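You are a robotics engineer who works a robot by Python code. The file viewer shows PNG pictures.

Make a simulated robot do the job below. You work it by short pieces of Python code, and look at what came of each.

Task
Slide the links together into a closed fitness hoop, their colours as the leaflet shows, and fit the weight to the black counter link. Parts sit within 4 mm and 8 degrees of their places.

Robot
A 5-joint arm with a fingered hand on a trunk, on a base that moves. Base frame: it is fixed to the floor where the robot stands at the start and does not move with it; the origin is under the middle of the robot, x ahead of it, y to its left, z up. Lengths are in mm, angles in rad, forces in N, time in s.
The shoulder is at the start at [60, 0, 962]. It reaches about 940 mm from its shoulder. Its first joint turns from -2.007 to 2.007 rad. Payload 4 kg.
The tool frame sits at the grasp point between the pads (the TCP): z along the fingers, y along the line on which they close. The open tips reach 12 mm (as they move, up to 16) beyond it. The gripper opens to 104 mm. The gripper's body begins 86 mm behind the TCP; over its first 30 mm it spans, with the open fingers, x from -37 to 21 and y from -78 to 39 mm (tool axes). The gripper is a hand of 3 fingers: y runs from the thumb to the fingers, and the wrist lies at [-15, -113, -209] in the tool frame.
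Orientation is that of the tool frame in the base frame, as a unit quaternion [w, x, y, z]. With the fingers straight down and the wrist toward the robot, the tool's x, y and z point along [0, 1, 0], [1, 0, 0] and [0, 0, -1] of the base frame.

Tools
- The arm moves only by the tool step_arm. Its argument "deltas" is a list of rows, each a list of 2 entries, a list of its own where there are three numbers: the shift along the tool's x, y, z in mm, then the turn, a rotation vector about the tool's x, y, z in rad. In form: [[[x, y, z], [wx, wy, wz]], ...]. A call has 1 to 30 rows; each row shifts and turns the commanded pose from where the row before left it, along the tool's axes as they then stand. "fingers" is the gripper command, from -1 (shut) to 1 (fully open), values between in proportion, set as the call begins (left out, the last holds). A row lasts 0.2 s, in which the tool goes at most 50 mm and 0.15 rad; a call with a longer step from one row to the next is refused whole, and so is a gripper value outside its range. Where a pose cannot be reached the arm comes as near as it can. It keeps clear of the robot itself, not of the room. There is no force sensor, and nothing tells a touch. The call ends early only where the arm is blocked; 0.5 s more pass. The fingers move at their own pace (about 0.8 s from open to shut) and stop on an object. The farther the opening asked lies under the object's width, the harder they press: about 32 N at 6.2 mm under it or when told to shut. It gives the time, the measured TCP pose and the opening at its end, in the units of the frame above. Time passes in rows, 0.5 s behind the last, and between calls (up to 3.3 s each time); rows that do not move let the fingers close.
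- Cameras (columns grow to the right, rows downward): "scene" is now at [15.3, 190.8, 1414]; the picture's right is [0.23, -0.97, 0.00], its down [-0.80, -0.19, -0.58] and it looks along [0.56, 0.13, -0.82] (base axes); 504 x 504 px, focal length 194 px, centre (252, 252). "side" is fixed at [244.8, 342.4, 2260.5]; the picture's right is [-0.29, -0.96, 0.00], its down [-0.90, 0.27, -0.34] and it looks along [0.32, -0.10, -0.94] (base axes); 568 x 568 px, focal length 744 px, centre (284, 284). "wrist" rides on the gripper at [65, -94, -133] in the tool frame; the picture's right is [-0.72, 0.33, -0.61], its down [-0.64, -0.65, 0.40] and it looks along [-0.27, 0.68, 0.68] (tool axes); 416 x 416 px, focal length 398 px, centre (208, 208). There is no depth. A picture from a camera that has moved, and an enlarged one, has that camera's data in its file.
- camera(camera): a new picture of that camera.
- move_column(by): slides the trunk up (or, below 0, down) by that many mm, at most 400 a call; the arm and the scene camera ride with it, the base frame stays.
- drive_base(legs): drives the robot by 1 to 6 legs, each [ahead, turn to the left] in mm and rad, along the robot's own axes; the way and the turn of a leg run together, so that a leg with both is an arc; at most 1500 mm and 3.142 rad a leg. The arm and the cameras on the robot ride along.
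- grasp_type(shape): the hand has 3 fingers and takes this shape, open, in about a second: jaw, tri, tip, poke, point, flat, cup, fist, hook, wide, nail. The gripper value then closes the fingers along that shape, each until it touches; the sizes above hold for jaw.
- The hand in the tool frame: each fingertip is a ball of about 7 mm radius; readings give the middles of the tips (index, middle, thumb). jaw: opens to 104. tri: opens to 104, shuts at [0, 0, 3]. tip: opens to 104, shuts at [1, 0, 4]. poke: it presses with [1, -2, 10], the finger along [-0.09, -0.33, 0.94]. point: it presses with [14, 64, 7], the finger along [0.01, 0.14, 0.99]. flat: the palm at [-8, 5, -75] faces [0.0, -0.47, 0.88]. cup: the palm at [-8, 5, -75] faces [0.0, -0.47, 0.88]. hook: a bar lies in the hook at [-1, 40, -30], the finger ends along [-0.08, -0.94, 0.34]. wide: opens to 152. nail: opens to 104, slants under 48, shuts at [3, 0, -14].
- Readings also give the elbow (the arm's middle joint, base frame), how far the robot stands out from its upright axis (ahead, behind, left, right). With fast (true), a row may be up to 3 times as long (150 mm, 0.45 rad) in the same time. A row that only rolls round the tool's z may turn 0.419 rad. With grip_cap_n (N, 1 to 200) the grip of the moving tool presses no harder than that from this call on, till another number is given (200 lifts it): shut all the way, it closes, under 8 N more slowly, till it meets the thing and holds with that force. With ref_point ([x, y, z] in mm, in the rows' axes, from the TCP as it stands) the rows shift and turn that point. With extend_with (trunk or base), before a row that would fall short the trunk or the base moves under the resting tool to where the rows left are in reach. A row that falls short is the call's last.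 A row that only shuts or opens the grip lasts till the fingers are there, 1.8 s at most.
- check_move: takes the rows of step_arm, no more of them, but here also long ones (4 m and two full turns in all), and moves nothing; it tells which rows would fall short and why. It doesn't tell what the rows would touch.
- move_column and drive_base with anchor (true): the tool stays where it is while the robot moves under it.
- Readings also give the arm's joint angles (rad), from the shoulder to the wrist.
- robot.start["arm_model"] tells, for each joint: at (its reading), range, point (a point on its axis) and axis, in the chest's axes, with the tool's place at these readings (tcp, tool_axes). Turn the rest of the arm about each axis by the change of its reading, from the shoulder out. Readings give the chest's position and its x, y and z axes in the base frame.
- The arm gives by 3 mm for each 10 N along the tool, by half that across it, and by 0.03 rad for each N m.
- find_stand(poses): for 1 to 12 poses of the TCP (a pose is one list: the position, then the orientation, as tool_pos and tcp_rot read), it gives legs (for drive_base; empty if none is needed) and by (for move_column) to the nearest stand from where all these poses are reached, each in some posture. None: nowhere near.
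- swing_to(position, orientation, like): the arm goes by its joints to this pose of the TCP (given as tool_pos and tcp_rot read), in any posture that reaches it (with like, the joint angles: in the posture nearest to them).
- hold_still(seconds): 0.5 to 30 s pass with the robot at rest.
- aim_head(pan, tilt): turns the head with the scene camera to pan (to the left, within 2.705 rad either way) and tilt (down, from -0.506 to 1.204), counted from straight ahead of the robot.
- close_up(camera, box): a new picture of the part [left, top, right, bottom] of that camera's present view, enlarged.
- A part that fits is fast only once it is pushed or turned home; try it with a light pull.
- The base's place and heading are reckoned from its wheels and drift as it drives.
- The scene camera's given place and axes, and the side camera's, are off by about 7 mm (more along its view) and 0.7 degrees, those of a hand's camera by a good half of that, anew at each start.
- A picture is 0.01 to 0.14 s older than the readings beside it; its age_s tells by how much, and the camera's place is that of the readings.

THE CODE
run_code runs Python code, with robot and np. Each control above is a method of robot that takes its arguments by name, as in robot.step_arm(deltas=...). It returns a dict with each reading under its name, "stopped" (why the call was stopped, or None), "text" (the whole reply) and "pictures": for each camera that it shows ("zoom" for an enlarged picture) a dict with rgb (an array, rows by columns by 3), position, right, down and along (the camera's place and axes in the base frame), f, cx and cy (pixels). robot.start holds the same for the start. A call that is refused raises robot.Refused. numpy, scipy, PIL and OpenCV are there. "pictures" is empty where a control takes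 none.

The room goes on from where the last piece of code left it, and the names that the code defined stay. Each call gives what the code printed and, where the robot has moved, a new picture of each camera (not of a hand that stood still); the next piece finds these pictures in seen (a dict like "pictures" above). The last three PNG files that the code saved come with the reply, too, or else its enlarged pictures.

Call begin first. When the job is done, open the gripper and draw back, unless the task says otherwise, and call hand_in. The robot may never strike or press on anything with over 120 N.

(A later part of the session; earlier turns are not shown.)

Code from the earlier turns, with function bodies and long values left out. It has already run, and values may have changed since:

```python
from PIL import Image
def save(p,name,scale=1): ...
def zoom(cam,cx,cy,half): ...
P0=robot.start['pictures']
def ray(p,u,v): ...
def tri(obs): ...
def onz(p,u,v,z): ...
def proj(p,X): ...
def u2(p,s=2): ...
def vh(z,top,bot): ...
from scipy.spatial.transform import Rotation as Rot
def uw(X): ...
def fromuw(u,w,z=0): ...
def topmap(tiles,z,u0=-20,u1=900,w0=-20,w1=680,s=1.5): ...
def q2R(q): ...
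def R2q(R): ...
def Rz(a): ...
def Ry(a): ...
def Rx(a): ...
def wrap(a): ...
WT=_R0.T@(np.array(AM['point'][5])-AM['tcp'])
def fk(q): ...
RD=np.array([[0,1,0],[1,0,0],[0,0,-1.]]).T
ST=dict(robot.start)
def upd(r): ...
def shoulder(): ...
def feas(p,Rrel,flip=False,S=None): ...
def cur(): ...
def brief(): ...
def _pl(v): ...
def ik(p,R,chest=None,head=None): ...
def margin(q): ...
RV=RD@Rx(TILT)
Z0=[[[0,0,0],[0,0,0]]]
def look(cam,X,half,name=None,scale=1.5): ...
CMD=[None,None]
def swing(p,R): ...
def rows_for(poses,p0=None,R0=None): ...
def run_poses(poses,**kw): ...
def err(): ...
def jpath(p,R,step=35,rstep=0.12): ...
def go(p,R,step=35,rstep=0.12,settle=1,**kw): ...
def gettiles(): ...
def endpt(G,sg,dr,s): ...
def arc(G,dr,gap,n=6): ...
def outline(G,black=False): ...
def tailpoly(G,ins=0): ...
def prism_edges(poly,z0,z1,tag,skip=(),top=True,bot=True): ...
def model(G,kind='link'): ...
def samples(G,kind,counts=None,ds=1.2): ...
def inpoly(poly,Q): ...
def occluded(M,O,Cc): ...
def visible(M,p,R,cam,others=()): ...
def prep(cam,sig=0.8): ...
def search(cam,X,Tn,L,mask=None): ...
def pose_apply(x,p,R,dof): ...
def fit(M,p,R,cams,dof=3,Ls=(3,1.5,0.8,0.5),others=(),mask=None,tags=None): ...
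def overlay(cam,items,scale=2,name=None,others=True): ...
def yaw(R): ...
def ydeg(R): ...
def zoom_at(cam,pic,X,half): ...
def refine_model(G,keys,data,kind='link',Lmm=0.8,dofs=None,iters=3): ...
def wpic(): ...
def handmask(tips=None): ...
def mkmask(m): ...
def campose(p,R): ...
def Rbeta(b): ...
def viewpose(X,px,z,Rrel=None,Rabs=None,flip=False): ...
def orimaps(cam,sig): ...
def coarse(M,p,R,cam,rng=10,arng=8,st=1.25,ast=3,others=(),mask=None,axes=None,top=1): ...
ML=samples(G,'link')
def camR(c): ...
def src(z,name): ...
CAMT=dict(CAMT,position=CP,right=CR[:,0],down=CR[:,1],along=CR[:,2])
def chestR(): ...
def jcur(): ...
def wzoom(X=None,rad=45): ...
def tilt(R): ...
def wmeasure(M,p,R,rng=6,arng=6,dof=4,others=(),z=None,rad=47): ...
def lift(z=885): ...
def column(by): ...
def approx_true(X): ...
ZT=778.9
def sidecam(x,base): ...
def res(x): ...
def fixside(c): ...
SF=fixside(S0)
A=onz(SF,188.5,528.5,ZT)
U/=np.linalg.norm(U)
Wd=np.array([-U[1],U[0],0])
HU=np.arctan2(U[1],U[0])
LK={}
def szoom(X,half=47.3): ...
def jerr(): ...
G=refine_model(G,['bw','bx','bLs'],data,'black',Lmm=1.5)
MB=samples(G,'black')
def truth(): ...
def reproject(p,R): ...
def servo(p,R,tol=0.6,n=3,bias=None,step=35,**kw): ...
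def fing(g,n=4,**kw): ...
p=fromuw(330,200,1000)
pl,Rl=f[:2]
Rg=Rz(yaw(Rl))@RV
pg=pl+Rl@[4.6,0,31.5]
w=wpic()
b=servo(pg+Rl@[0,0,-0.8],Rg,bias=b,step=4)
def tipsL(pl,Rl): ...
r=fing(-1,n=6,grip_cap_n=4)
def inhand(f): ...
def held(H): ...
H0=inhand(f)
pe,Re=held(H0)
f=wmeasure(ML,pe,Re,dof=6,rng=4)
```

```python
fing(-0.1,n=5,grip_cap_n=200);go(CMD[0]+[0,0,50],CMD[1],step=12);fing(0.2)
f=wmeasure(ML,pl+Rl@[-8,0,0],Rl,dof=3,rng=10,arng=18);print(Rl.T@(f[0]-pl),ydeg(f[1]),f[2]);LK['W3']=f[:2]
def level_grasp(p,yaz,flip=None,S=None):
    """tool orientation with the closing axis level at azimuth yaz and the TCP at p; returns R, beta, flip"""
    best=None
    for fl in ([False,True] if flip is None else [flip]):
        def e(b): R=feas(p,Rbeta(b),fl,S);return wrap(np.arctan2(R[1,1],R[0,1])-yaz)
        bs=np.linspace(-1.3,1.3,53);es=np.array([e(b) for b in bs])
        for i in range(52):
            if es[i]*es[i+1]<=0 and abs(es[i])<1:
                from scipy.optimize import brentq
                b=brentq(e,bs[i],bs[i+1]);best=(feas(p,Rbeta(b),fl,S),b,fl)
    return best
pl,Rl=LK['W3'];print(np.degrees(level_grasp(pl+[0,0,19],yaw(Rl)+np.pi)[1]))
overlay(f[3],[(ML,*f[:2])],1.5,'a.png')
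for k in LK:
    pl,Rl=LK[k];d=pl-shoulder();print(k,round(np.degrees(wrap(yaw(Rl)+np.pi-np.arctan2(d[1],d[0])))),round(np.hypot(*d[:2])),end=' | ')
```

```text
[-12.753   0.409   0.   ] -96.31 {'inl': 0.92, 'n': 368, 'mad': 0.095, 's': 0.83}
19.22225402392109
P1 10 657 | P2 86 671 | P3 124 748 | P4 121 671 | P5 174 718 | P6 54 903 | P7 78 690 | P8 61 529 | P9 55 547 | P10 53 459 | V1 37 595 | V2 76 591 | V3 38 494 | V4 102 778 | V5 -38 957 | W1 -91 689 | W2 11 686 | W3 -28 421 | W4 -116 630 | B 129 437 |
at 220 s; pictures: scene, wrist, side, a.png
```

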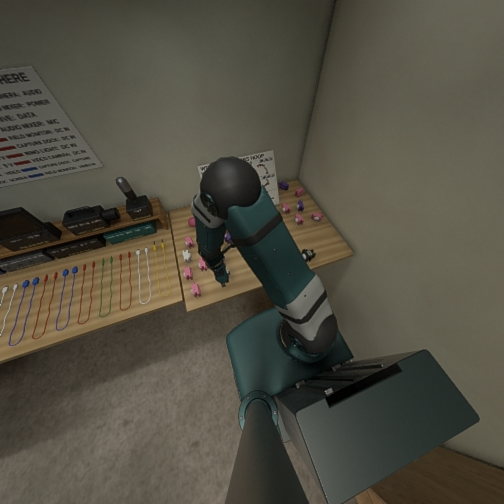

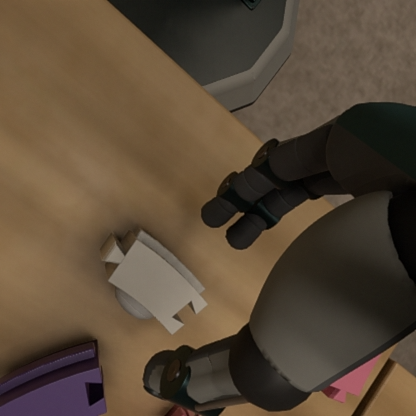

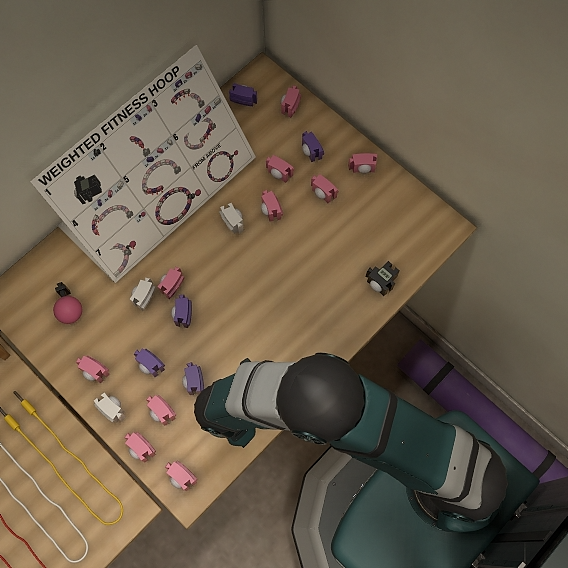

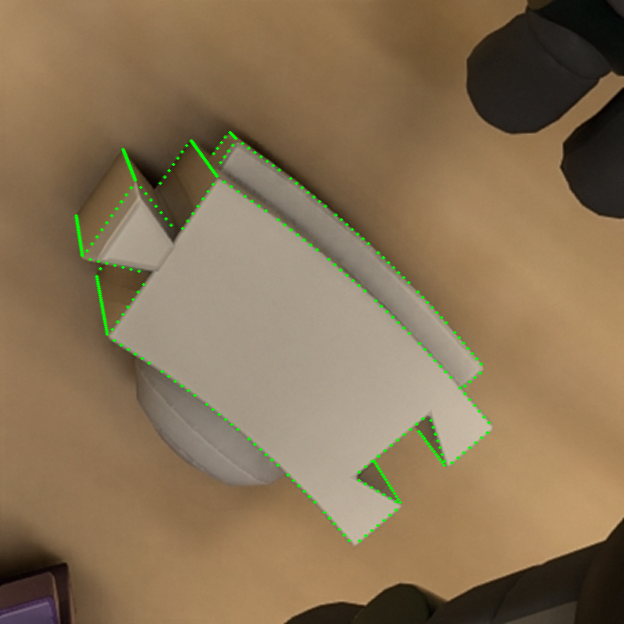

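```python
def handspheres(shape,hb):
    S=[]
    def chain(pts):
        for a,b in zip(pts[:-1],pts[1:]):
            n=max(2,int(np.linalg.norm(np.subtract(a[:3],b[:3]))/7))
            for s in np.linspace(0,1,n+1): S.append(np.array(a)*(1-s)+np.array(b)*s)
    xi=0 if shape=='tip' else 8.5
    chain([(xi,hb,4,7.5),(xi,hb+6,-11,8.5),(xi+2,0.5*hb+28,-36,9),(8,22,-68,11)])
    if shape=='tip': chain([(-9,-4,-46,8),(-10,8,-30,9),(-12,34,-32,9),(-16,28,-72,11)])
    else: chain([(-8.5,hb,4,7.5),(-9,hb+14,-6,8.5),(-12,0.5*hb+40,-33,9),(-16,28,-72,11)])
    chain([(0,-hb,3,8),(0,-hb-6,-17,9),(0,-0.3*hb-33,-52,12),(0,-35,-95,18)])
    chain([(-5,18,-75,22),(-8,-10,-100,28),(-12,-45,-120,36),(-15,-70,-150,46),(-15,-113,-209,55)])
    c=CAMT['position']-12*CAMT['along'];chain([tuple(c)+(22,),(20,-85,-165,15)])
    return np.array(S)
BOX=dict(link=[(-15,13,-28,28,0,38),(-10,3,25,35,0,38),(-23,-13,-15,15,7,31),(13,18,-27,27,14,24)],black=[(-15,13,-28,28,0,38),(-10,3,25,35,0,38),(-23,-13,-15,15,7,31),(13,38.5,-16,16,0,38)],weight=[(-8,30,-12,12,0,38),(22,78,-28,28,0,56)])
def kindof(k): return 'black' if k=='B' else 'weight' if k=='WT' else 'link'
def clearance(p,R,shape,hb,skip=(),extra=None):
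    S=handspheres(shape,hb)
    if extra is not None: S=np.vstack([S,extra])
    X=S[:,:3]@R.T+p;r=S[:,3];best=(99,'')
    for k,(pl,Rl) in LK.items():
        if k in skip or np.linalg.norm(pl[:2]-p[:2])>330: continue
        Y=(X-pl)@Rl
        for b in BOX[kindof(k)]:
            lo=np.array(b[::2]);hi=np.array(b[1::2]);d=(np.linalg.norm(np.maximum(0,np.maximum(lo-Y,Y-hi)),axis=1)-r).min()
            if d<best[0]: best=(round(float(d),1),k)
    u=(X-A)@U;w=(X-A)@Wd;z=X[:,2]-ZT
    nh=len(S)-(0 if extra is None else len(extra))
    dl=np.linalg.norm([np.maximum(0,np.maximum(235-u,u-655)),np.maximum(0,((470+z*0.55)-w)*0.876),np.maximum(0,z-250)],axis=0)-r
    for d,n in (((z-r)[:nh].min(),'table'),((872-u-r).min(),'rightwall'),((648-w-r).min(),'backwall'),(dl.min(),'leaflet'),((np.linalg.norm([np.maximum(0,u+5),np.maximum(0,380-w)],axis=0)-r).min(),'shelf')):
        if d<best[0]: best=(round(float(d),1),n)
    return best
for nm,px in (('leaflet top',((197,45),(299,109))),('leaflet top',((31,181),(217,119)))):
    X,_=tri([(SF,*px[0]),(P0['scene'],*px[1])]);print(nm,uw(X),X[2]-ZT)
LK['WT']=(fromuw(143,530,ZT),Rz(HU+np.radians(-110)))
TM=np.array([0,0,3.5])
def gpose(m,yaz,flip=None,S=None):
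    p=np.array(m,float)
    for i in range(3):
        g=level_grasp(p,yaz,flip,S)
        if g is None: return None
        p=m-g[0]@TM
    return p,feas(p,Rbeta(g[1]),g[2],S),g[1],g[2]
GR={'end':(np.array([-3.5,4.8,26]),np.pi/2,43),'side':(np.array([-2.5,0,19]),np.pi,34)}
def options(k,pose=None,show=True):
    pl,Rl=LK[k] if pose is None else pose;out=[]
    for gn,(m,a,hb) in GR.items():
        for s in (0,np.pi):
            for fl in (False,True):
                g=gpose(pl+Rl@m,yaw(Rl)+a+s,fl)
                if g is None or abs(g[2])>0.95: continue
                mg=margin(ik(g[0],g[1]));c=clearance(g[0],g[1],'tip',hb,skip=(k,))
                out.append((gn,int(s>0),fl,round(np.degrees(g[2])),round(float(mg),2),c))
    return out
for k in LK:
    if k!='WT': print(k,[o for o in options(k) if o[4]>0 or not o[2]])
```

```text
leaflet top [663.326 629.498] 243.32102338392838
leaflet top [239.665 638.608] 235.4594197586655
P1 [('side', 0, False, -8, 1.11, (-1.9, 'V1'))]
P2 [('end', 0, False, 2, 1.18, (18.0, 'table'))]
P3 [('end', 0, False, -29, 1.07, (18.1, 'table'))]
P4 [('end', 0, False, -26, 1.07, (17.0, 'P3'))]
P5 [('side', 1, False, 3, 1.13, (11.0, 'table'))]
P6 [('end', 0, False, 30, -9.0, (4.6, 'rightwall'))]
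P7 [('end', 0, False, 8, 1.26, (15.8, 'W4'))]
P8 [('end', 0, False, 21, 0.53, (18.0, 'table'))]
P9 [('end', 0, False, 27, 0.56, (5.5, 'W4'))]
P10 [('end', 0, False, 28, 0.28, (7.9, 'P9')), ('end', 1, True, 42, 0.12, (7.5, 'P9'))]
V1 [('side', 0, False, -32, 0.74, (11.1, 'table'))]
V2 [('end', 0, False, 9, 0.81, (18.0, 'table'))]
V3 [('side', 0, False, -33, 0.4, (11.1, 'table')), ('side', 1, True, -39, 0.08, (10.2, 'V2'))]
V4 [('end', 0, False, -9, 0.59, (18.0, 'table'))]
V5 [('side', 0, False, 33, -9.0, (6.9, 'leaflet'))]
W1 [('end', 1, False, -1, 1.23, (18.0, 'table'))]
W2 [('side', 0, False, -9, 1.25, (11.0, 'table'))]
W3 [('side', 0, False, 19, 0.21, (0.8, 'V3')), ('side', 1, True, 29, 0.56, (0.5, 'V3'))]
W4 [('end', 1, False, 19, 0.87, (6.5, 'P7'))]
B [('end', 0, False, -33, 0.21, (18.1, 'table')), ('end', 1, True, -41, 0.34, (18.1, 'table')), ('side', 1, False, 52, 0.22, (11.2, 'table'))]
at 220 s; pictures: none, as the robot has not moved
```

```python
def gval(hb): return (2*hb-14)/52-1
def shape(s,hb=None):
    if ST['shape']!=s: upd(robot.grasp_type(shape=s))
    if hb is not None: fing(gval(hb),n=5,grip_cap_n=200)
ZS_=ZT+105
def travel(p,R,z=None,step=45):
    z=max(ZS_,p[2]) if z is None else z
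    if CMD[0][2]<z-1: go(np.r_[CMD[0][:2],z],CMD[1],settle=0,step=25)
    go(np.r_[p[:2],z],R,settle=0,step=step,rstep=0.14)
k='P2';pl,Rl=LK[k];m,a,hb=GR['end']
lift(ZS_);shape('tip',hb)
p,R,be,fl=gpose(pl+Rl@m,yaw(Rl)+a,False)
travel(p,R);b=servo(p+[0,0,32],R,step=20)
f=wmeasure(ML,pl,Rl,dof=3);print(f[0]-pl,ydeg(f[1])-ydeg(Rl),f[2]);LK[k]=pl,Rl=f[:2]
p,R,be,fl=gpose(pl+Rl@m,yaw(Rl)+a,False)
b=servo(p,R,bias=b,step=12);print(tipsL(pl,Rl))
fing(-1,n=8,grip_cap_n=6);print(ST['grip_width'],tipsL(pl,Rl))
f=wmeasure(ML,pl,Rl,dof=6,rng=4);print(Rl.T@(f[0]-pl),ydeg(f[1])-ydeg(Rl),tilt(f[1]),f[2]);i1=overlay(f[3],[(ML,*f[:2])],1.5);H0=inhand(f)
go(CMD[0]+[0,0,10],CMD[1],step=4,settle=1)
for i in range(3):
    pe,Re=held(H0);f=wmeasure(ML,pe,Re,dof=6,rng=4);print(Re.T@(f[0]-pe),round(ydeg(f[1])-ydeg(Re),2),tilt(f[1]),f[2],f[0][2]-ZT,ST['grip_width'])
    upd(robot.hold_still(seconds=3))
i2=overlay(f[3],[(ML,*f[:2])],1.5);Image.fromarray(np.hstack([i1,i2])).save('a.png');print(tipsL(*f[:2]))
```

```text
[ 0.37  -0.647  0.   ] 0.48999999999999844 {'inl': 0.86, 'n': 246, 'mad': 0.092, 's': 0.61}
[[ -3.734  47.859  25.135]
 [  6.266   1.347  76.287]
 [ -4.377 -39.339  26.582]]
52.9 [[ -3.961  35.8    25.024]
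 [  7.174   2.598  86.449]
 [ -4.051 -33.3    26.26 ]]
[ 0.218 -2.619  0.811] -1.3099999999999987 [-0.283 -0.286] {'inl': 0.9, 'n': 122, 'mad': 0.063, 's': 0.36}
[-0.19  -0.103 -0.013] 0.0 [-0.504  0.022] {'inl': 0.84, 'n': 122, 'mad': 0.056, 's': 0.37} 9.892118998408137 52.9
[ 0.183 -0.124  0.209] 0.74 [-0.809 -0.114] {'inl': 0.88, 'n': 122, 'mad': 0.052, 's': 0.35} 10.18580807754256 52.5
[-0.68  -0.303  0.097] -1.21 [-0.484  0.357] {'inl': 0.91, 'n': 119, 'mad': 0.05, 's': 0.34} 10.070586958886452 52.7
[[ -5.342  38.336  24.368]
 [  7.353   5.618  86.32 ]
 [ -0.717 -30.141  25.379]]
at 245 s; pictures: scene, wrist, side, a.png
```

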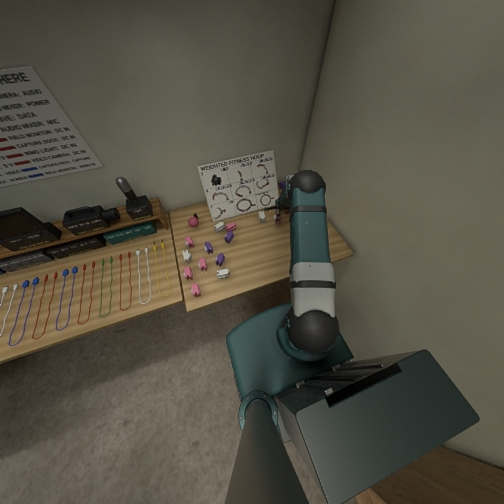

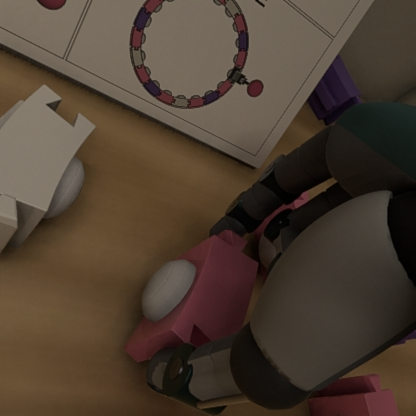

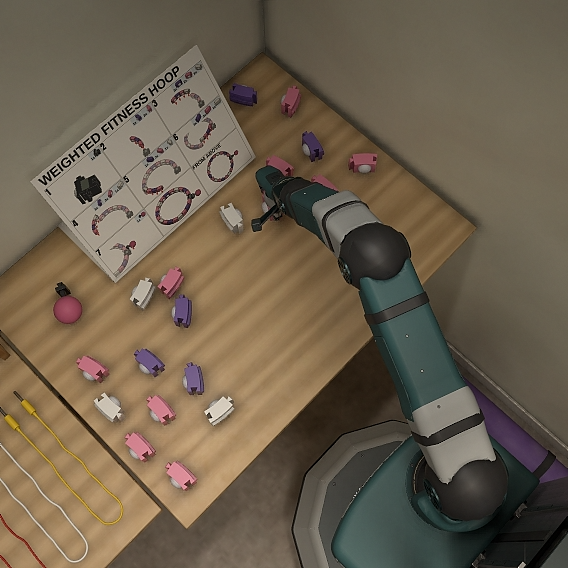

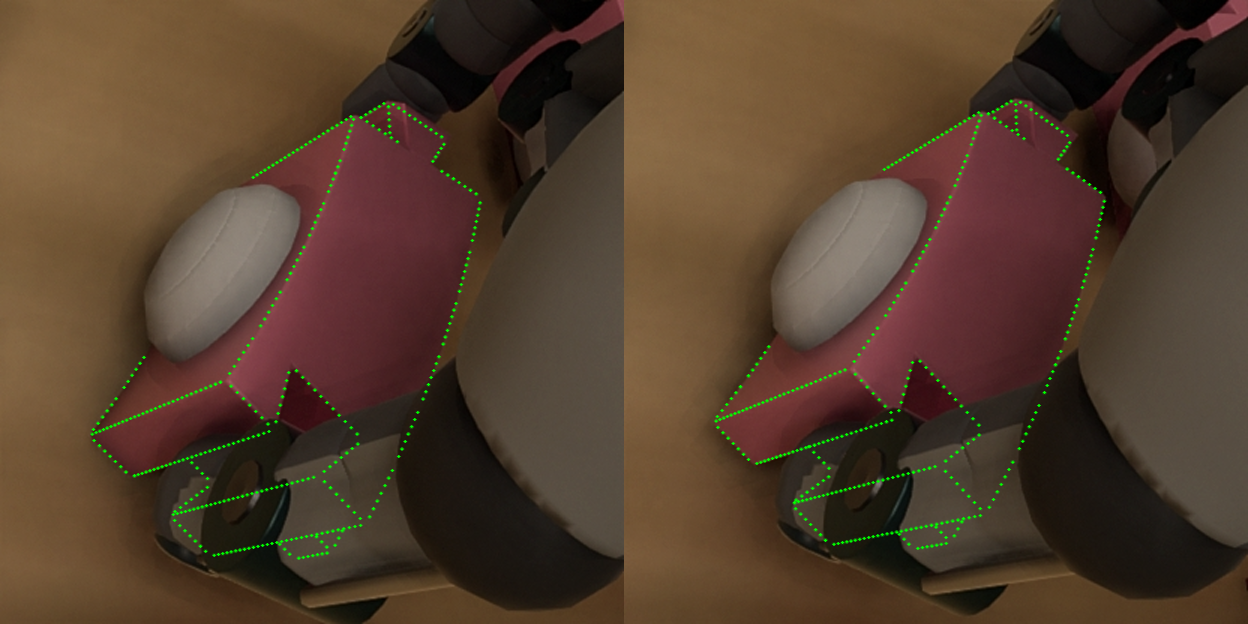

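```python
def bpose(m,be,fl=False):
    p=np.array(m,float)
    for i in range(3): R=feas(p,Rbeta(be),fl);p=m-R@TM
    return p,feas(p,Rbeta(be),fl)
def yaz(R): return np.arctan2(R[1,1],R[0,1])
def bpath(m0,b0,m1,b1,fl=False,db=0.08,dm=10):
    n=int(max(1,np.ceil(abs(b1-b0)/db),np.ceil(np.linalg.norm(m1-m0)/dm)))
    ps=[bpose(m0+(m1-m0)*s,b0+(b1-b0)*s,fl) for s in np.linspace(0,1,n+1)[1:]]
    for p,R in ps: assert margin(ik(p,R))>0.01,ik(p,R)
    return ps
HC=fromuw(445,237,ZT)
H0=inhand(f);mz=26.
m1=HC+[0,0,mz];p,R=bpose(m1,be)
travel(p,R,z=ZT+mz+60);b=servo(p+[0,0,8],R,step=20);b=servo(p+[0,0,-0.3],R,bias=b,step=4)
pe,Re=held(H0);f=wmeasure(ML,pe,Re,dof=6,rng=4);print(Re.T@(f[0]-pe),tilt(f[1]),f[2],f[0][2]-ZT);pl,Rl=np.r_[f[0][:2],ZT],Rz(yaw(f[1]))
ims=[]
for b1 in (0.35,0.75):
    y0=yaz(CMD[1]);ps=bpath(m1+b,be,m1+b,b1);run_poses(ps+ps[-1:]);be=b1;dy=wrap(yaz(CMD[1])-y0)
    pe=m1+Rz(dy)@(pl-m1);Re=Rz(dy)@Rl
    f=wmeasure(ML,pe,Re,dof=6,rng=5);print(np.degrees(dy),Re.T@(f[0]-pe),round(ydeg(f[1])-ydeg(Re),2),tilt(f[1]),f[2],f[0][2]-ZT,ST['grip_width']);pl,Rl=np.r_[f[0][:2],ZT],Rz(yaw(f[1]));print(tipsL(pl,Rl))
    ims.append(overlay(f[3],[(ML,*f[:2])],1.5))
Image.fromarray(np.hstack(ims)).save('a.png');LK[k]=(pl,Rl)
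```

```text
[-0.054  0.222 -0.454] [-0.293  0.567] {'inl': 0.88, 'n': 124, 'mad': 0.058, 's': 0.38} 0.6097087878126786
-24.330082379383924 [-2.509 -1.213  2.862] 1.8 [-0.539  9.292] {'inl': 0.97, 'n': 78, 'mad': 0.056, 's': 0.27} 2.8620923468156434 50.3
[[ -1.205  38.561  27.744]
 [ 29.427   7.571  82.616]
 [ -0.922 -26.637  28.48 ]]
-18.479587863630126 [ 8.167 -1.184  1.343] -4.55 [0.444 0.138] {'inl': 0.47, 'n': 85, 'mad': 0.158, 's': 0.2} 1.34321510013433 50.0
[[-11.907  37.823  28.866]
 [ 40.813  11.457  67.125]
 [ -5.721 -27.085  29.545]]
at 254 s; pictures: scene, wrist, side, a.png
```

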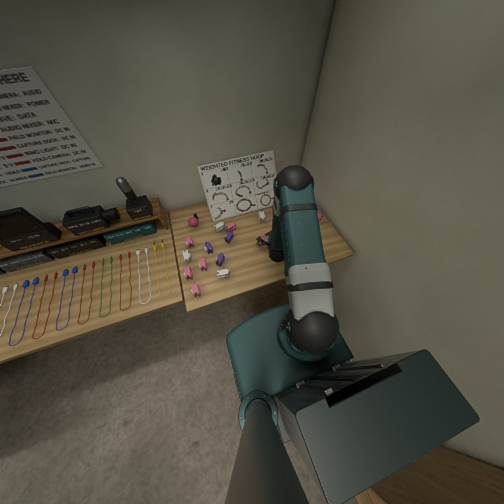

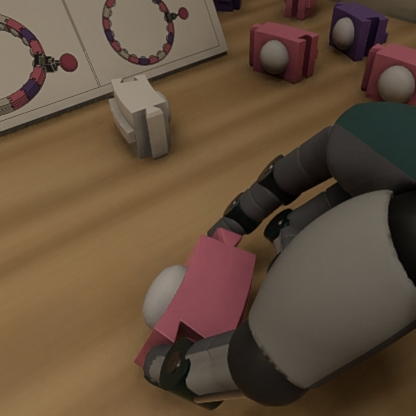

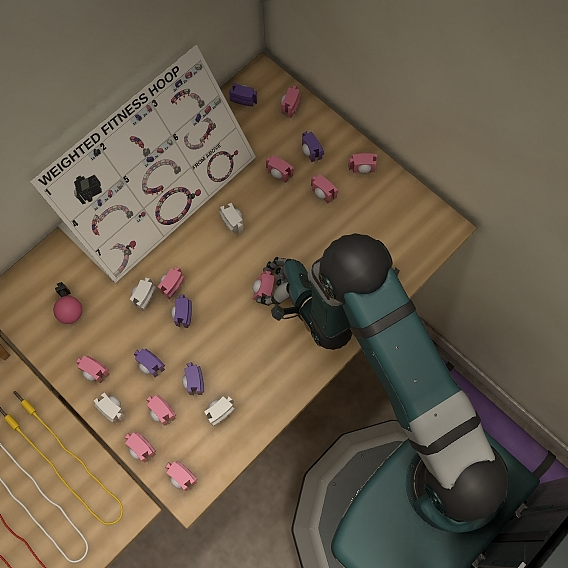

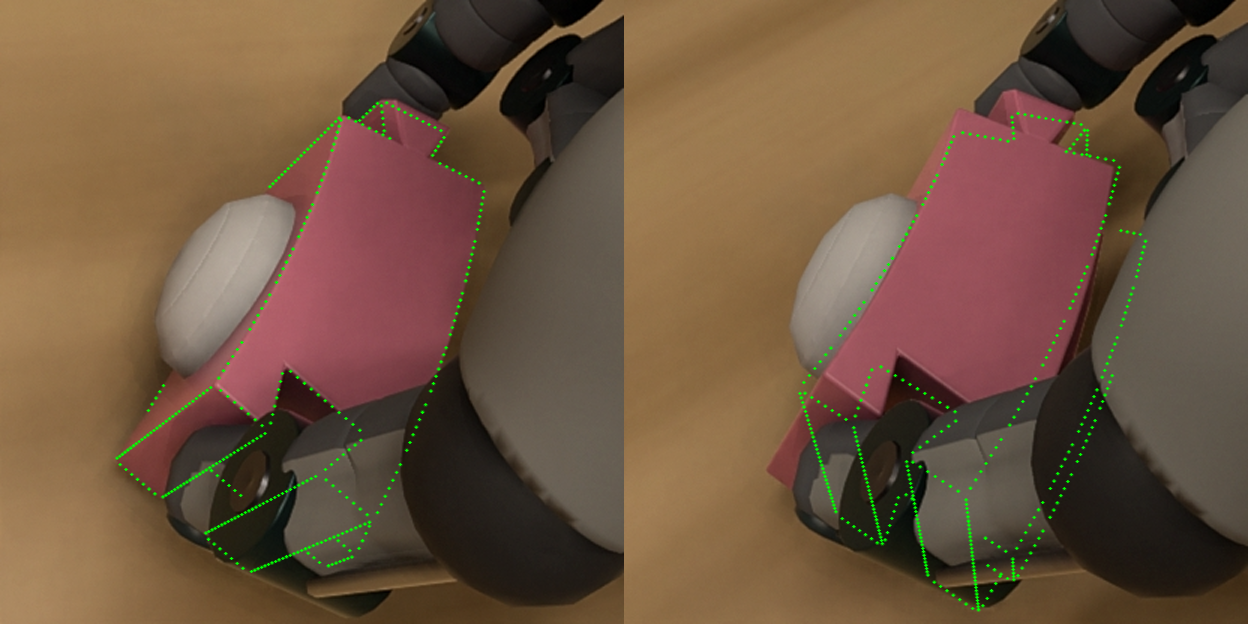

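```python
def tiltsearch(M,pe,Re,piv,axis,angs,z=None):
    z=wzoom(pe+[0,0,22],50) if z is None else z;best=None
    for a in angs:
        Rr=Rot.from_rotvec(axis*np.radians(a)).as_matrix();p2=piv+Rr@(pe-piv);R2=Rr@Re
        c=coarse(M,p2,R2,z,rng=4,arng=3,st=1.0,mask=z['mask'])
        if best is None or c[0]>best[0]: best=c
    f=fit(M,best[1],best[2],[z],dof=6,Ls=(1.5,0.8,0.5),mask=z['mask']);return f+(z,)
pe,Re=held(H0);pj,Rj=jcur()
f=tiltsearch(ML,pe,Re,pj+Rj@TM,Rj[:,1],np.arange(-45,5,4));print(tilt(f[1]),f[0][2]-ZT,f[2]);print(tipsL(*f[:2]))
ims=[overlay(f[3],[(ML,*f[:2])],1)]
fing(-1,n=3,grip_cap_n=2)
for i in range(3):
    go(CMD[0]+[0,0,-2],CMD[1],settle=2);pj,Rj=jcur()
    f=tiltsearch(ML,f[0],f[1],pj+Rj@TM,Rj[:,1],np.arange(-24,5,4));print(tilt(f[1]),f[0][2]-ZT,f[2],ST['grip_width'],pj[2]-ZT);print(tipsL(*f[:2]))
    ims.append(overlay(f[3],[(ML,*f[:2])],1))
    if abs(tilt(f[1])).max()<1.5: break
Image.fromarray(np.hstack(ims)).save('a.png')
```

```text
[-1.153 22.587] 5.490221985709809 {'inl': 0.98, 'n': 65, 'mad': 0.038}
[[ -5.554  38.52   23.798]
 [ 26.492   7.216  77.939]
 [ -4.553 -26.677  23.62 ]]
[-1.136 21.63 ] 5.585286516422457 {'inl': 0.99, 'n': 81, 'mad': 0.086} 52.2 29.708659606665492
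[[ -5.161  39.105  23.174]
 [ 24.516   3.987  70.218]
 [ -4.204 -28.571  21.236]]
[-0.894 21.716] 5.18704686723845 {'inl': 0.98, 'n': 87, 'mad': 0.067} 52.5 27.482696047888908
[[ -4.459  39.095  21.324]
 [ 24.901   3.831  68.458]
 [ -3.984 -28.589  19.482]]
[-1.298 19.348] 5.1132388938910935 {'inl': 0.96, 'n': 97, 'mad': 0.065} 52.6 25.443793849227404
[[ -3.677  39.353  18.404]
 [ 27.042   3.417  65.152]
 [ -4.112 -28.243  17.078]]
at 257 s; pictures: scene, wrist, side, a.png
```

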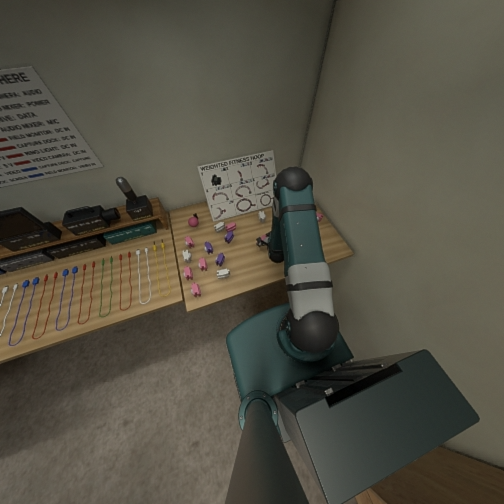

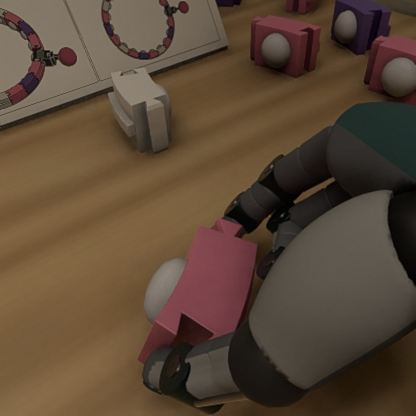

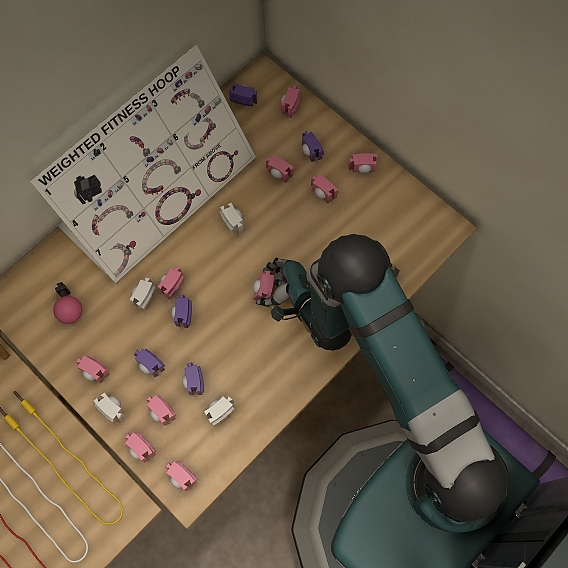

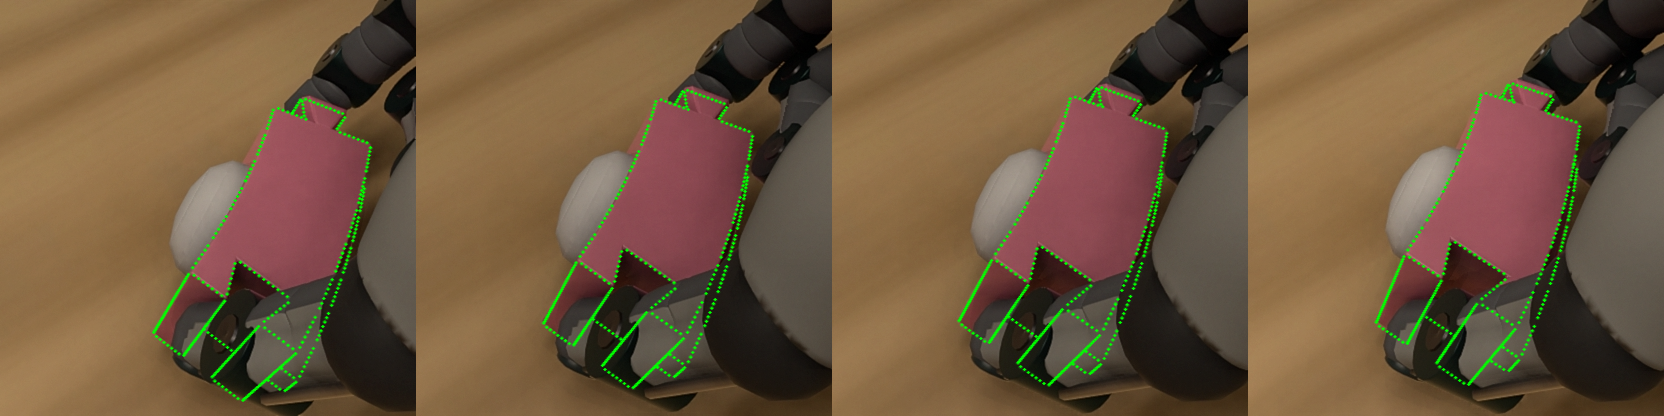

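```python
pl,Rl=f[:2];edge=pl+Rl@[12,0,0];ax=Rl[:,1]*[1,1,0];ax/=np.linalg.norm(ax)
m=jcur()[0]+jcur()[1]@TM;d=edge+Rot.from_rotvec(-ax*np.radians(tilt(Rl)[1])).as_matrix()@(m-edge)-m;print(d)
p=CMD[0]+d+[0,0,-1];go(p,reproject(p,CMD[1]),step=1.5,settle=2);pj,Rj=jcur()
f=tiltsearch(ML,f[0]+d,f[1],pj+Rj@TM,Rj[:,1],np.arange(-24,5,4));print(tilt(f[1]),f[0][2]-ZT,f[2],ST['grip_width'],pj[2]-ZT);print(tipsL(*f[:2]))
fing(gval(42),n=5);print(ST['fingertips'])
go(CMD[0]+[0,0,45],CMD[1],step=12)
f=wmeasure(ML,np.r_[f[0][:2],ZT],Rz(yaw(f[1])),dof=3,rng=8,arng=9);LK[k]=f[:2];print(uw(f[0]),ydeg(f[1]),f[2]);overlay(f[3],[(ML,*f[:2])],1.5,'a.png')
def delta(k):
    pl,Rl=LK[k];d=pl-shoulder();return np.degrees(wrap(yaw(Rl)+np.pi-np.arctan2(d[1],d[0])))
print(delta(k),options(k))
```

```text
[ 3.061  5.985 -4.067]
[0.077 0.044] 0.2150295228344703 {'inl': 0.96, 'n': 146, 'mad': 0.049} 53.4 19.24609808533694
[[ -3.108  38.165  16.344]
 [ 40.639   1.86   50.818]
 [ -5.74  -30.695  16.637]]
[[0.3, 42.2, 4.1], [-9.3, -4.3, -46.5], [0.4, -43.2, 3.1]]
[437.72  233.276] -53.84 {'inl': 0.87, 'n': 78, 'mad': 0.081, 's': 0.3}
45.961389379143455 [('end', 0, False, 39, 0.43, (18.1, 'table')), ('side', 0, False, -45, 0.43, (11.1, 'table'))]
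at 262 s; pictures: scene, wrist, side, a.png
```

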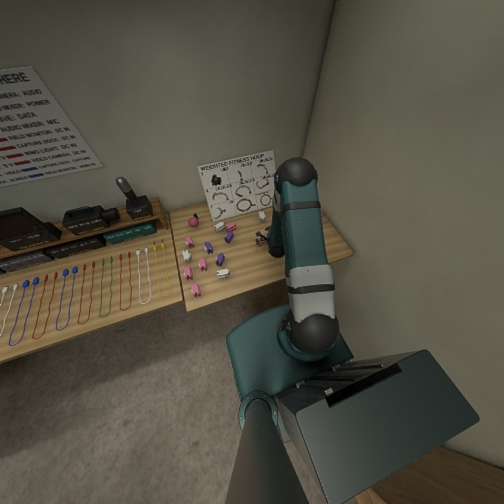

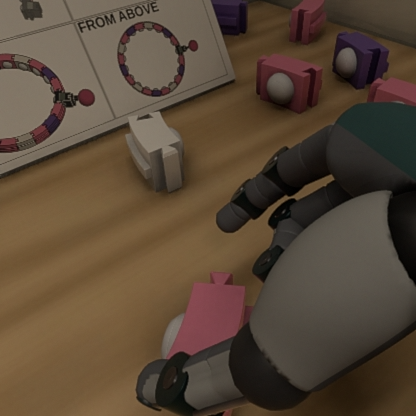

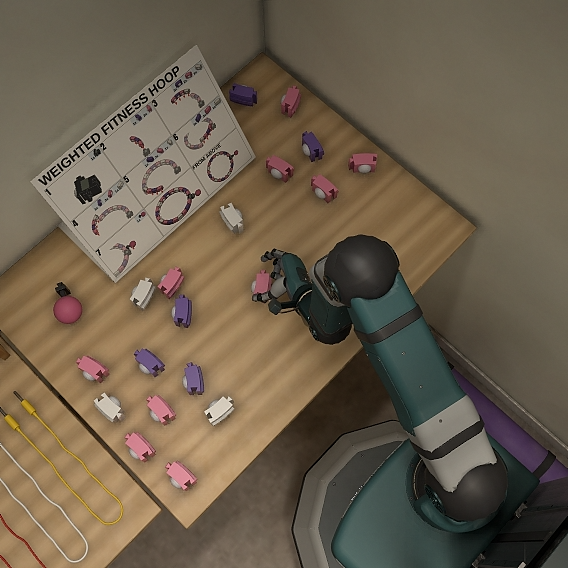

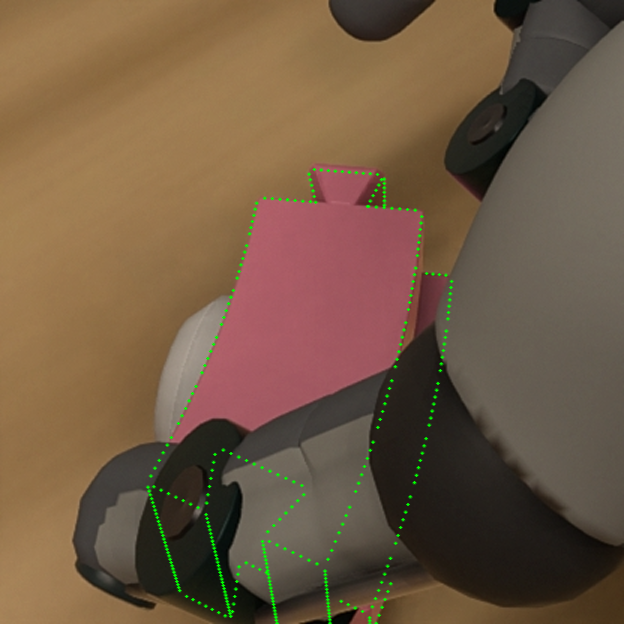

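```python
pl,Rl=LK[k];m=np.array([-2.5,0,21.]);hb=34
lift(ZS_);shape('tip',hb)
p,R,be,fl=gpose(pl+Rl@m,yaw(Rl)+np.pi,False);print(be,clearance(p,R,'tip',hb,skip=(k,)))
travel(p,R);b=servo(p+[0,0,35],R,step=20)
f=wmeasure(ML,pl,Rl,dof=3);print(f[0]-pl,ydeg(f[1])-ydeg(Rl),f[2]);LK[k]=pl,Rl=f[:2];ims=[overlay(f[3],[(ML,*f[:2])],1)]
p,R,be,fl=gpose(pl+Rl@m,yaw(Rl)+np.pi,False)
b=servo(p,R,bias=b,step=12);print(tipsL(pl,Rl))
fing(-1,n=8,grip_cap_n=3);print(ST['grip_width'],tipsL(pl,Rl))
f=wmeasure(ML,pl,Rl,dof=6,rng=4);print(Rl.T@(f[0]-pl),ydeg(f[1])-ydeg(Rl),tilt(f[1]),f[2]);ims.append(overlay(f[3],[(ML,*f[:2])],1));pl,Rl=np.r_[f[0][:2],ZT],Rz(yaw(f[1]));print(tipsL(pl,Rl))
mc=CMD[0]+CMD[1]@TM
for b1 in (be/2,0):
    y0=yaz(CMD[1]);m2=mc+[0,0,-2];ps=bpath(mc,be,m2,b1);run_poses(ps+ps[-1:]);be=b1;mc=m2;dy=wrap(yaz(CMD[1])-y0)
    mm=mc-b;pe=mm+Rz(dy)@(pl-mm);Re=Rz(dy)@Rl
    f=wmeasure(ML,pe,Re,dof=6,rng=5);print(np.degrees(dy),Re.T@(f[0]-pe),round(ydeg(f[1])-ydeg(Re),2),tilt(f[1]),f[2],f[0][2]-ZT,ST['grip_width']);pl,Rl=np.r_[f[0][:2],ZT],Rz(yaw(f[1]));print(tipsL(pl,Rl))
    ims.append(overlay(f[3],[(ML,*f[:2])],1))
Image.fromarray(np.hstack(ims)).save('a.png');LK[k]=(pl,Rl)
```

```text
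-0.782616497054366 (13.1, 'table')
[-0.519 -0.171  0.   ] -0.5799999999999983 {'inl': 0.97, 'n': 442, 'mad': 0.094, 's': 0.79}
[[-36.773   0.69   19.461]
 [  2.068 -28.004  62.719]
 [ 31.329  -0.328  21.212]]
37.7 [[-27.103   0.788  19.875]
 [  2.778 -31.959  68.176]
 [ 26.796   0.079  20.648]]
[1.948 0.686 1.036] 0.8800000000000026 [0.053 0.418] {'inl': 0.95, 'n': 250, 'mad': 0.082, 's': 0.52}
[[-29.047   0.547  19.875]
 [  0.329 -32.654  68.176]
 [ 24.836  -0.988  20.648]]
-17.99540443023477 [-2.018  1.326  0.148] 2.99 [-0.197 -0.378] {'inl': 0.95, 'n': 233, 'mad': 0.078, 's': 0.45} 0.14820958468328627 37.8
[[-28.168   0.3    18.528]
 [  0.864 -13.956  75.556]
 [ 24.476  -2.292  20.602]]
-28.889935838843797 [ 0.01  -1.497  0.512] -0.65 [ 0.02  -0.158] {'inl': 0.93, 'n': 265, 'mad': 0.042, 's': 0.54} 0.5119951280775012 39.5
[[-28.345   0.67   16.864]
 [  0.174   8.05   74.373]
 [ 24.219  -1.445  18.41 ]]
at 279 s; pictures: scene, wrist, side, a.png
```

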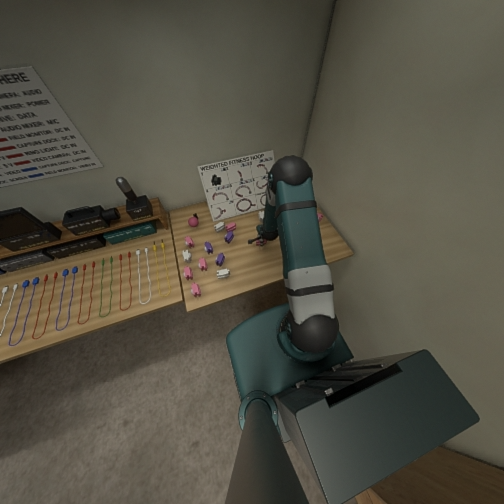

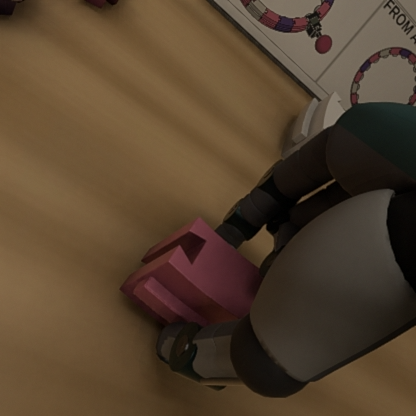

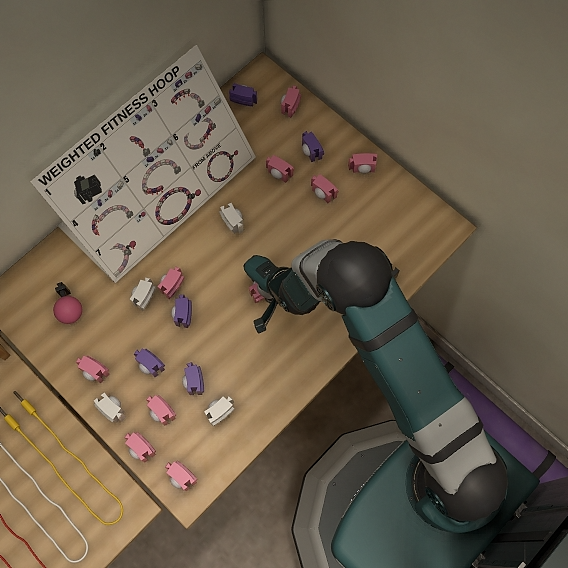

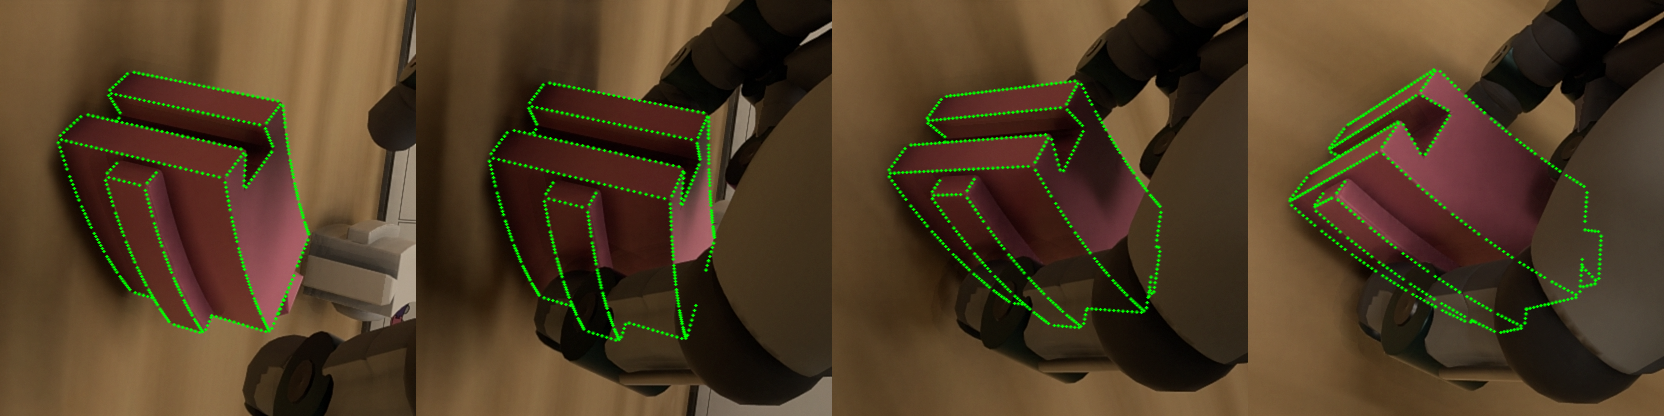

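```python
def flat(f): return (np.r_[f[0][:2],ZT],Rz(yaw(f[1])))
def MODEL(k): return {'black':MB,'link':ML}[kindof(k)] if k!='WT' else MW
IMS=[]
def shot(f,M=None): IMS.append(overlay(f[3],[(ML if M is None else M,f[0],f[1])],1))
def flush(name='a.png',cols=4):
    if not IMS: return
    ims=IMS[-12:];cols=min(cols,len(ims));ims=ims+[np.zeros_like(ims[0])]*(-len(ims)%cols)
    Image.fromarray(np.vstack([np.hstack(ims[i:i+cols]) for i in range(0,len(ims),cols)])).save(name);IMS.clear()
def near(k,rad=120): return [(MODEL(j),*LK[j]) for j in LK if j!=k and j!='WT' and np.linalg.norm(LK[j][0]-LK[k][0])<rad]
def remeasure(k,rng=6,arng=6,need=0.62,tag=''):
    pl,Rl=LK[k];f=wmeasure(MODEL(k),pl,Rl,dof=3,rng=rng,arng=arng,others=near(k),rad=55 if k=='B' else 47);shot(f,MODEL(k))
    print(' ',tag,k,'moved',(Rl.T@(f[0]-pl))[:2].round(1),round(np.degrees(wrap(yaw(f[1])-yaw(Rl))),1),f[2])
    if f[2]['inl']<need or f[2]['n']<60: raise RuntimeError('poor fit of '+k)
    LK[k]=flat(f);return f
def grip_spec(k,gn):
    if gn=='end': return np.array([-3.3,4.0,30]),np.pi/2,42.5,(48,59)
    if k=='B': return np.array([7.5,0,21]),np.pi,44,(52,63)
    return np.array([-2.2,0,21]),np.pi,33.5,(34,43)
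HOLD={}
def pinch(k,gn,s=0,fl=False,force=5,hb=None,dyaw=0,m=None,minclear=1.5):
    m0,a,hb0,wr=grip_spec(k,gn);hb=hb or hb0;m=m0 if m is None else np.array(m,float);a=a+s*np.pi+dyaw
    def plan():
        pl,Rl=LK[k];return gpose(pl+Rl@m,yaw(Rl)+a,fl)
    p,R,be,_=plan();c=min(clearance(p+[0,0,dz],R,'tip',hb,skip=(k,)) for dz in (0,10,25,45))
    assert c[0]>=minclear and margin(ik(p,R))>0.03,(c,ik(p,R))
    lift(ZT+85);shape('tip',hb);travel(p,R);b=servo(np.r_[p[:2],ZT+60],R,step=20,tol=1)
    remeasure(k,tag='pinch '+gn);p,R,be,_=plan()
    b=servo(p,R,bias=b,step=12)
    fing(-1,n=8,grip_cap_n=force);pl,Rl=LK[k];tp=tipsL(pl,Rl);wd=np.linalg.norm(tp[0]-tp[2])-14.5
    print('  held',k,gn,'beta',round(np.degrees(be)),'width',round(wd,1),ST['grip_width'],'clear',c)
    assert wr[0]<wd<wr[1],'bad width'
    pj,Rj=jcur();sh=(tp[0]+tp[2])/2-m;ax=Rl.T@Rj[:,1];pl=pl+Rl@(ax*(sh@ax))*[1,1,0]
    HOLD.update(k=k,gn=gn,be=be,fl=fl,b=b,hb=hb,m=m,rel=(Rz(-yaz(Rj))@(pl-(pj+Rj@TM)*[1,1,0]),wrap(yaw(Rl)-yaz(Rj))),z=m[2])
def holdpose():
    pj,Rj=jcur();return (pj+Rj@TM)*[1,1,0]+Rz(yaz(Rj))@HOLD['rel'][0],Rz(yaz(Rj)+HOLD['rel'][1])
def carry(mxy,h=62):
    m=np.r_[mxy[:2],ZT+HOLD['z']];p,R=bpose(m,HOLD['be'],HOLD['fl'])
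    go(CMD[0]+[0,0,12],CMD[1],step=6,settle=0);go(CMD[0]+[0,0,h-12],CMD[1],step=20,settle=0)
    pa=CMD[0]+CMD[1]@TM;run_poses(bpath(pa,HOLD['be'],m+[0,0,h],HOLD['be'],HOLD['fl'],dm=30))
    b=servo(p+[0,0,8],R,step=20,tol=1);HOLD['b']=servo(p+[0,0,-0.4],R,bias=b,step=4,n=1,tol=1);LK[HOLD['k']]=holdpose()
def pivot(b1,dz,mxy=None,force=2.5):
    fing(-1,n=2,grip_cap_n=force)
    mc=CMD[0]+CMD[1]@TM;m2=mc+[0,0,-dz]
    if mxy is not None: m2[:2]=mxy[:2]+HOLD['b'][:2]
    ps=bpath(mc+[0,0,-0.8],HOLD['be'],m2,b1,HOLD['fl'],db=0.07,dm=8);run_poses([(CMD[0]+[0,0,-0.8],CMD[1])]+ps+ps[-1:])
    HOLD['be']=b1;HOLD['z']-=dz;LK[HOLD['k']]=holdpose()
def check_held(tag=''):
    k=HOLD['k'];pe,Re=holdpose();f=wmeasure(MODEL(k),pe,Re,dof=6,rng=5,rad=55 if k=='B' else 47);shot(f,MODEL(k))
    print(' ',tag,'in hand',(Re.T@(f[0]-pe)).round(1),round(np.degrees(wrap(yaw(f[1])-yaw(Re))),1),'tilt',tilt(f[1]).round(1),f[2],ST['grip_width']);return f
def release(up=45):
    fing(gval(HOLD['hb']),n=5);go(CMD[0]+[0,0,up],CMD[1],step=15,settle=0)
def trunk(z):
    by=z-ST['chest position'][2]
    if abs(by)<5: return
    if by<0: lift(ZT+95-by)
    column(float(by))
HOLD.update(k='P2',hb=33.5);release();lift(ZS_);trunk(1240)
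# the station: where a level grasp with no lean points along the hoop's radius
def station(HC):
    ps=-2.8
    for i in range(8):
        X=HC+G['Rm']*np.array([np.cos(ps),np.sin(ps),0]);p,R=bpose(X+[0,0,20],0);ps=wrap(yaz(R)+np.pi)
    return ps
PSI=station(HC);print(np.degrees(PSI-HU))
def ringpose(HC,a): return HC+G['Rm']*np.array([np.cos(a),np.sin(a),0]),Rz(a)
print(uw(ringpose(HC,PSI)[0]),ik(*bpose(ringpose(HC,PSI)[0]+[0,0,20],0)),ik(*bpose(ringpose(HC,PSI)[0]+[0,0,105],0)))
pinch('B','end');carry(fromuw(585,140));f=check_held('down')
pivot(0.1,5);f=check_held('half');flush()
```

```text
-102.17025003395636
[410.046  74.926] [ 0.207  1.111  0.     2.352  0.    -0.968  0.   ] [ 0.207  0.801  0.     2.518  0.    -0.823  0.   ]
  pinch end B moved [1.  0.4] 0.4 {'inl': 0.81, 'n': 406, 'mad': 0.122, 's': 0.73}
  held B end beta -34 width 55.7 54.0 clear (22.1, 'table')
  down in hand [ 0.1 -0.1  1. ] 0.2 tilt [-0.4  0.1] {'inl': 0.82, 'n': 208, 'mad': 0.045, 's': 0.4} 54.3
  half in hand [-0.6 -0.1  1.4] -0.1 tilt [-0.1 -0.2] {'inl': 0.98, 'n': 127, 'mad': 0.03, 's': 0.37} 55.5
at 301 s; pictures: scene, wrist, side, a.png
```

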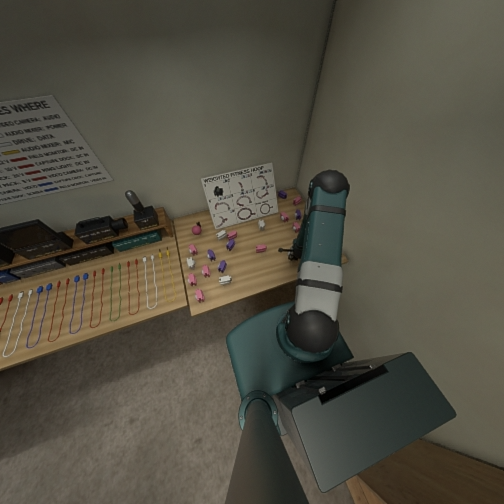

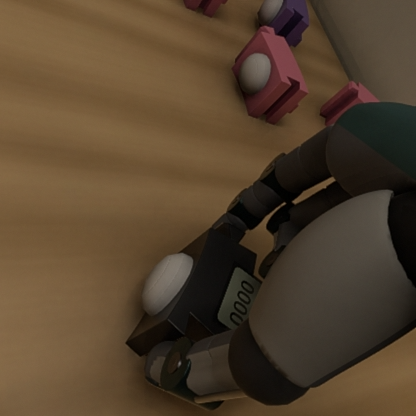

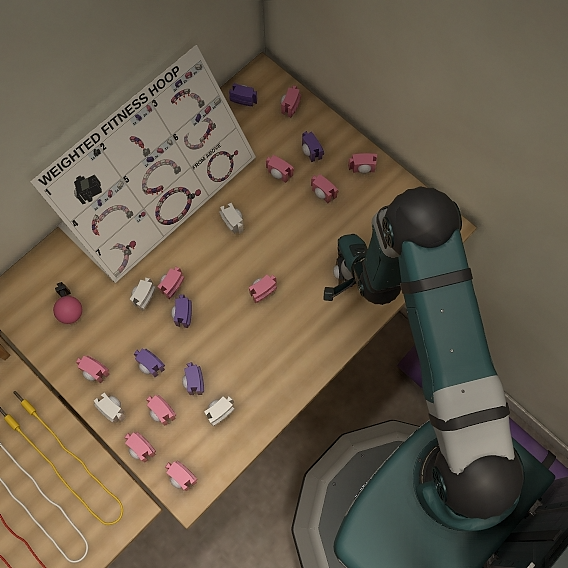

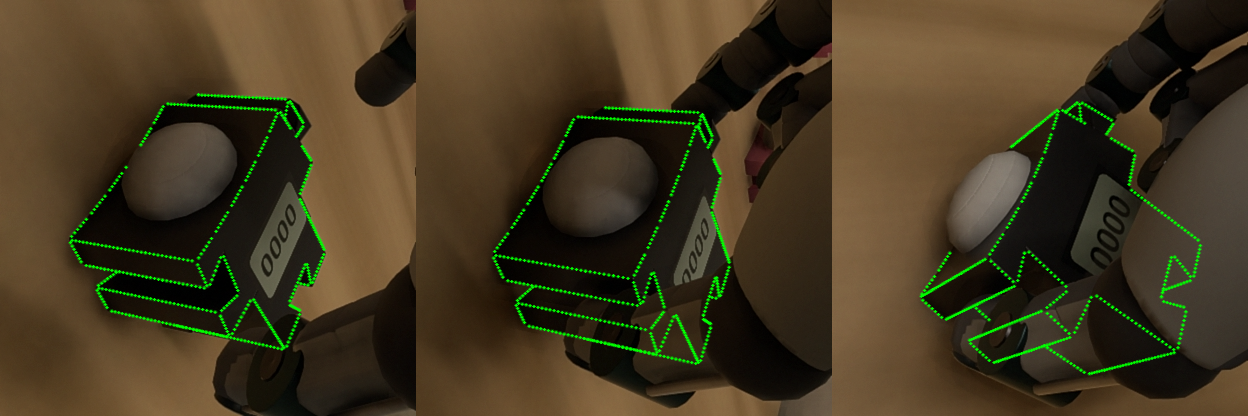

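```python
pivot(0.74,-1);f=check_held('end');release();print(delta('B'),options('B'))
def beta_for(m,ytarget,fl=False): return gpose(m,ytarget,fl)[2]
pl,Rl=LK['B'];print(np.degrees(gpose(pl+[0,0,20],yaw(Rl)+np.pi,False)[2]))
pinch('B','side',force=5)
pT,RT=ringpose(HC,PSI-np.radians(18));mT=pT+RT@HOLD['m']
pivot(0,2,mxy=fromuw(500,110));f=check_held('half')
bT=beta_for(mT,yaw(RT)+np.pi);print(bT,ik(*bpose(mT,bT)))
pivot(bT,2,mxy=mT);f=check_held('end');flush()
```

```text
end in hand [ 0.3 -2.1  3.8] 1.5 tilt [-0.6  1.9] {'inl': 0.99, 'n': 84, 'mad': 0.036, 's': 0.32} 51.8
43.23036817781503 [('end', 0, False, 43, 0.47, (18.1, 'table')), ('side', 0, False, -40, 0.47, (11.1, 'table')), ('side', 1, True, -52, -9.0, (-9.1, 'P4'))]
-40.22409749108718
  pinch side B moved [-0.2 -1.6] 2.5 {'inl': 0.68, 'n': 529, 'mad': 0.152, 's': 0.86}
  held B side beta -45 width 56.2 57.5 clear (13.1, 'table')
  half in hand [-0.2 -0.1  0.7] -0.3 tilt [ 0.2 -0.5] {'inl': 0.93, 'n': 288, 'mad': 0.064, 's': 0.56} 57.9
0.336119595140465 [ 0.108  1.178  0.     2.36   0.    -1.112  0.527]
  end in hand [-0.2  1.4  0.2] 2.3 tilt [0.1 0.1] {'inl': 0.92, 'n': 190, 'mad': 0.051, 's': 0.5} 55.4
at 330 s; pictures: scene, wrist, side, a.png
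```

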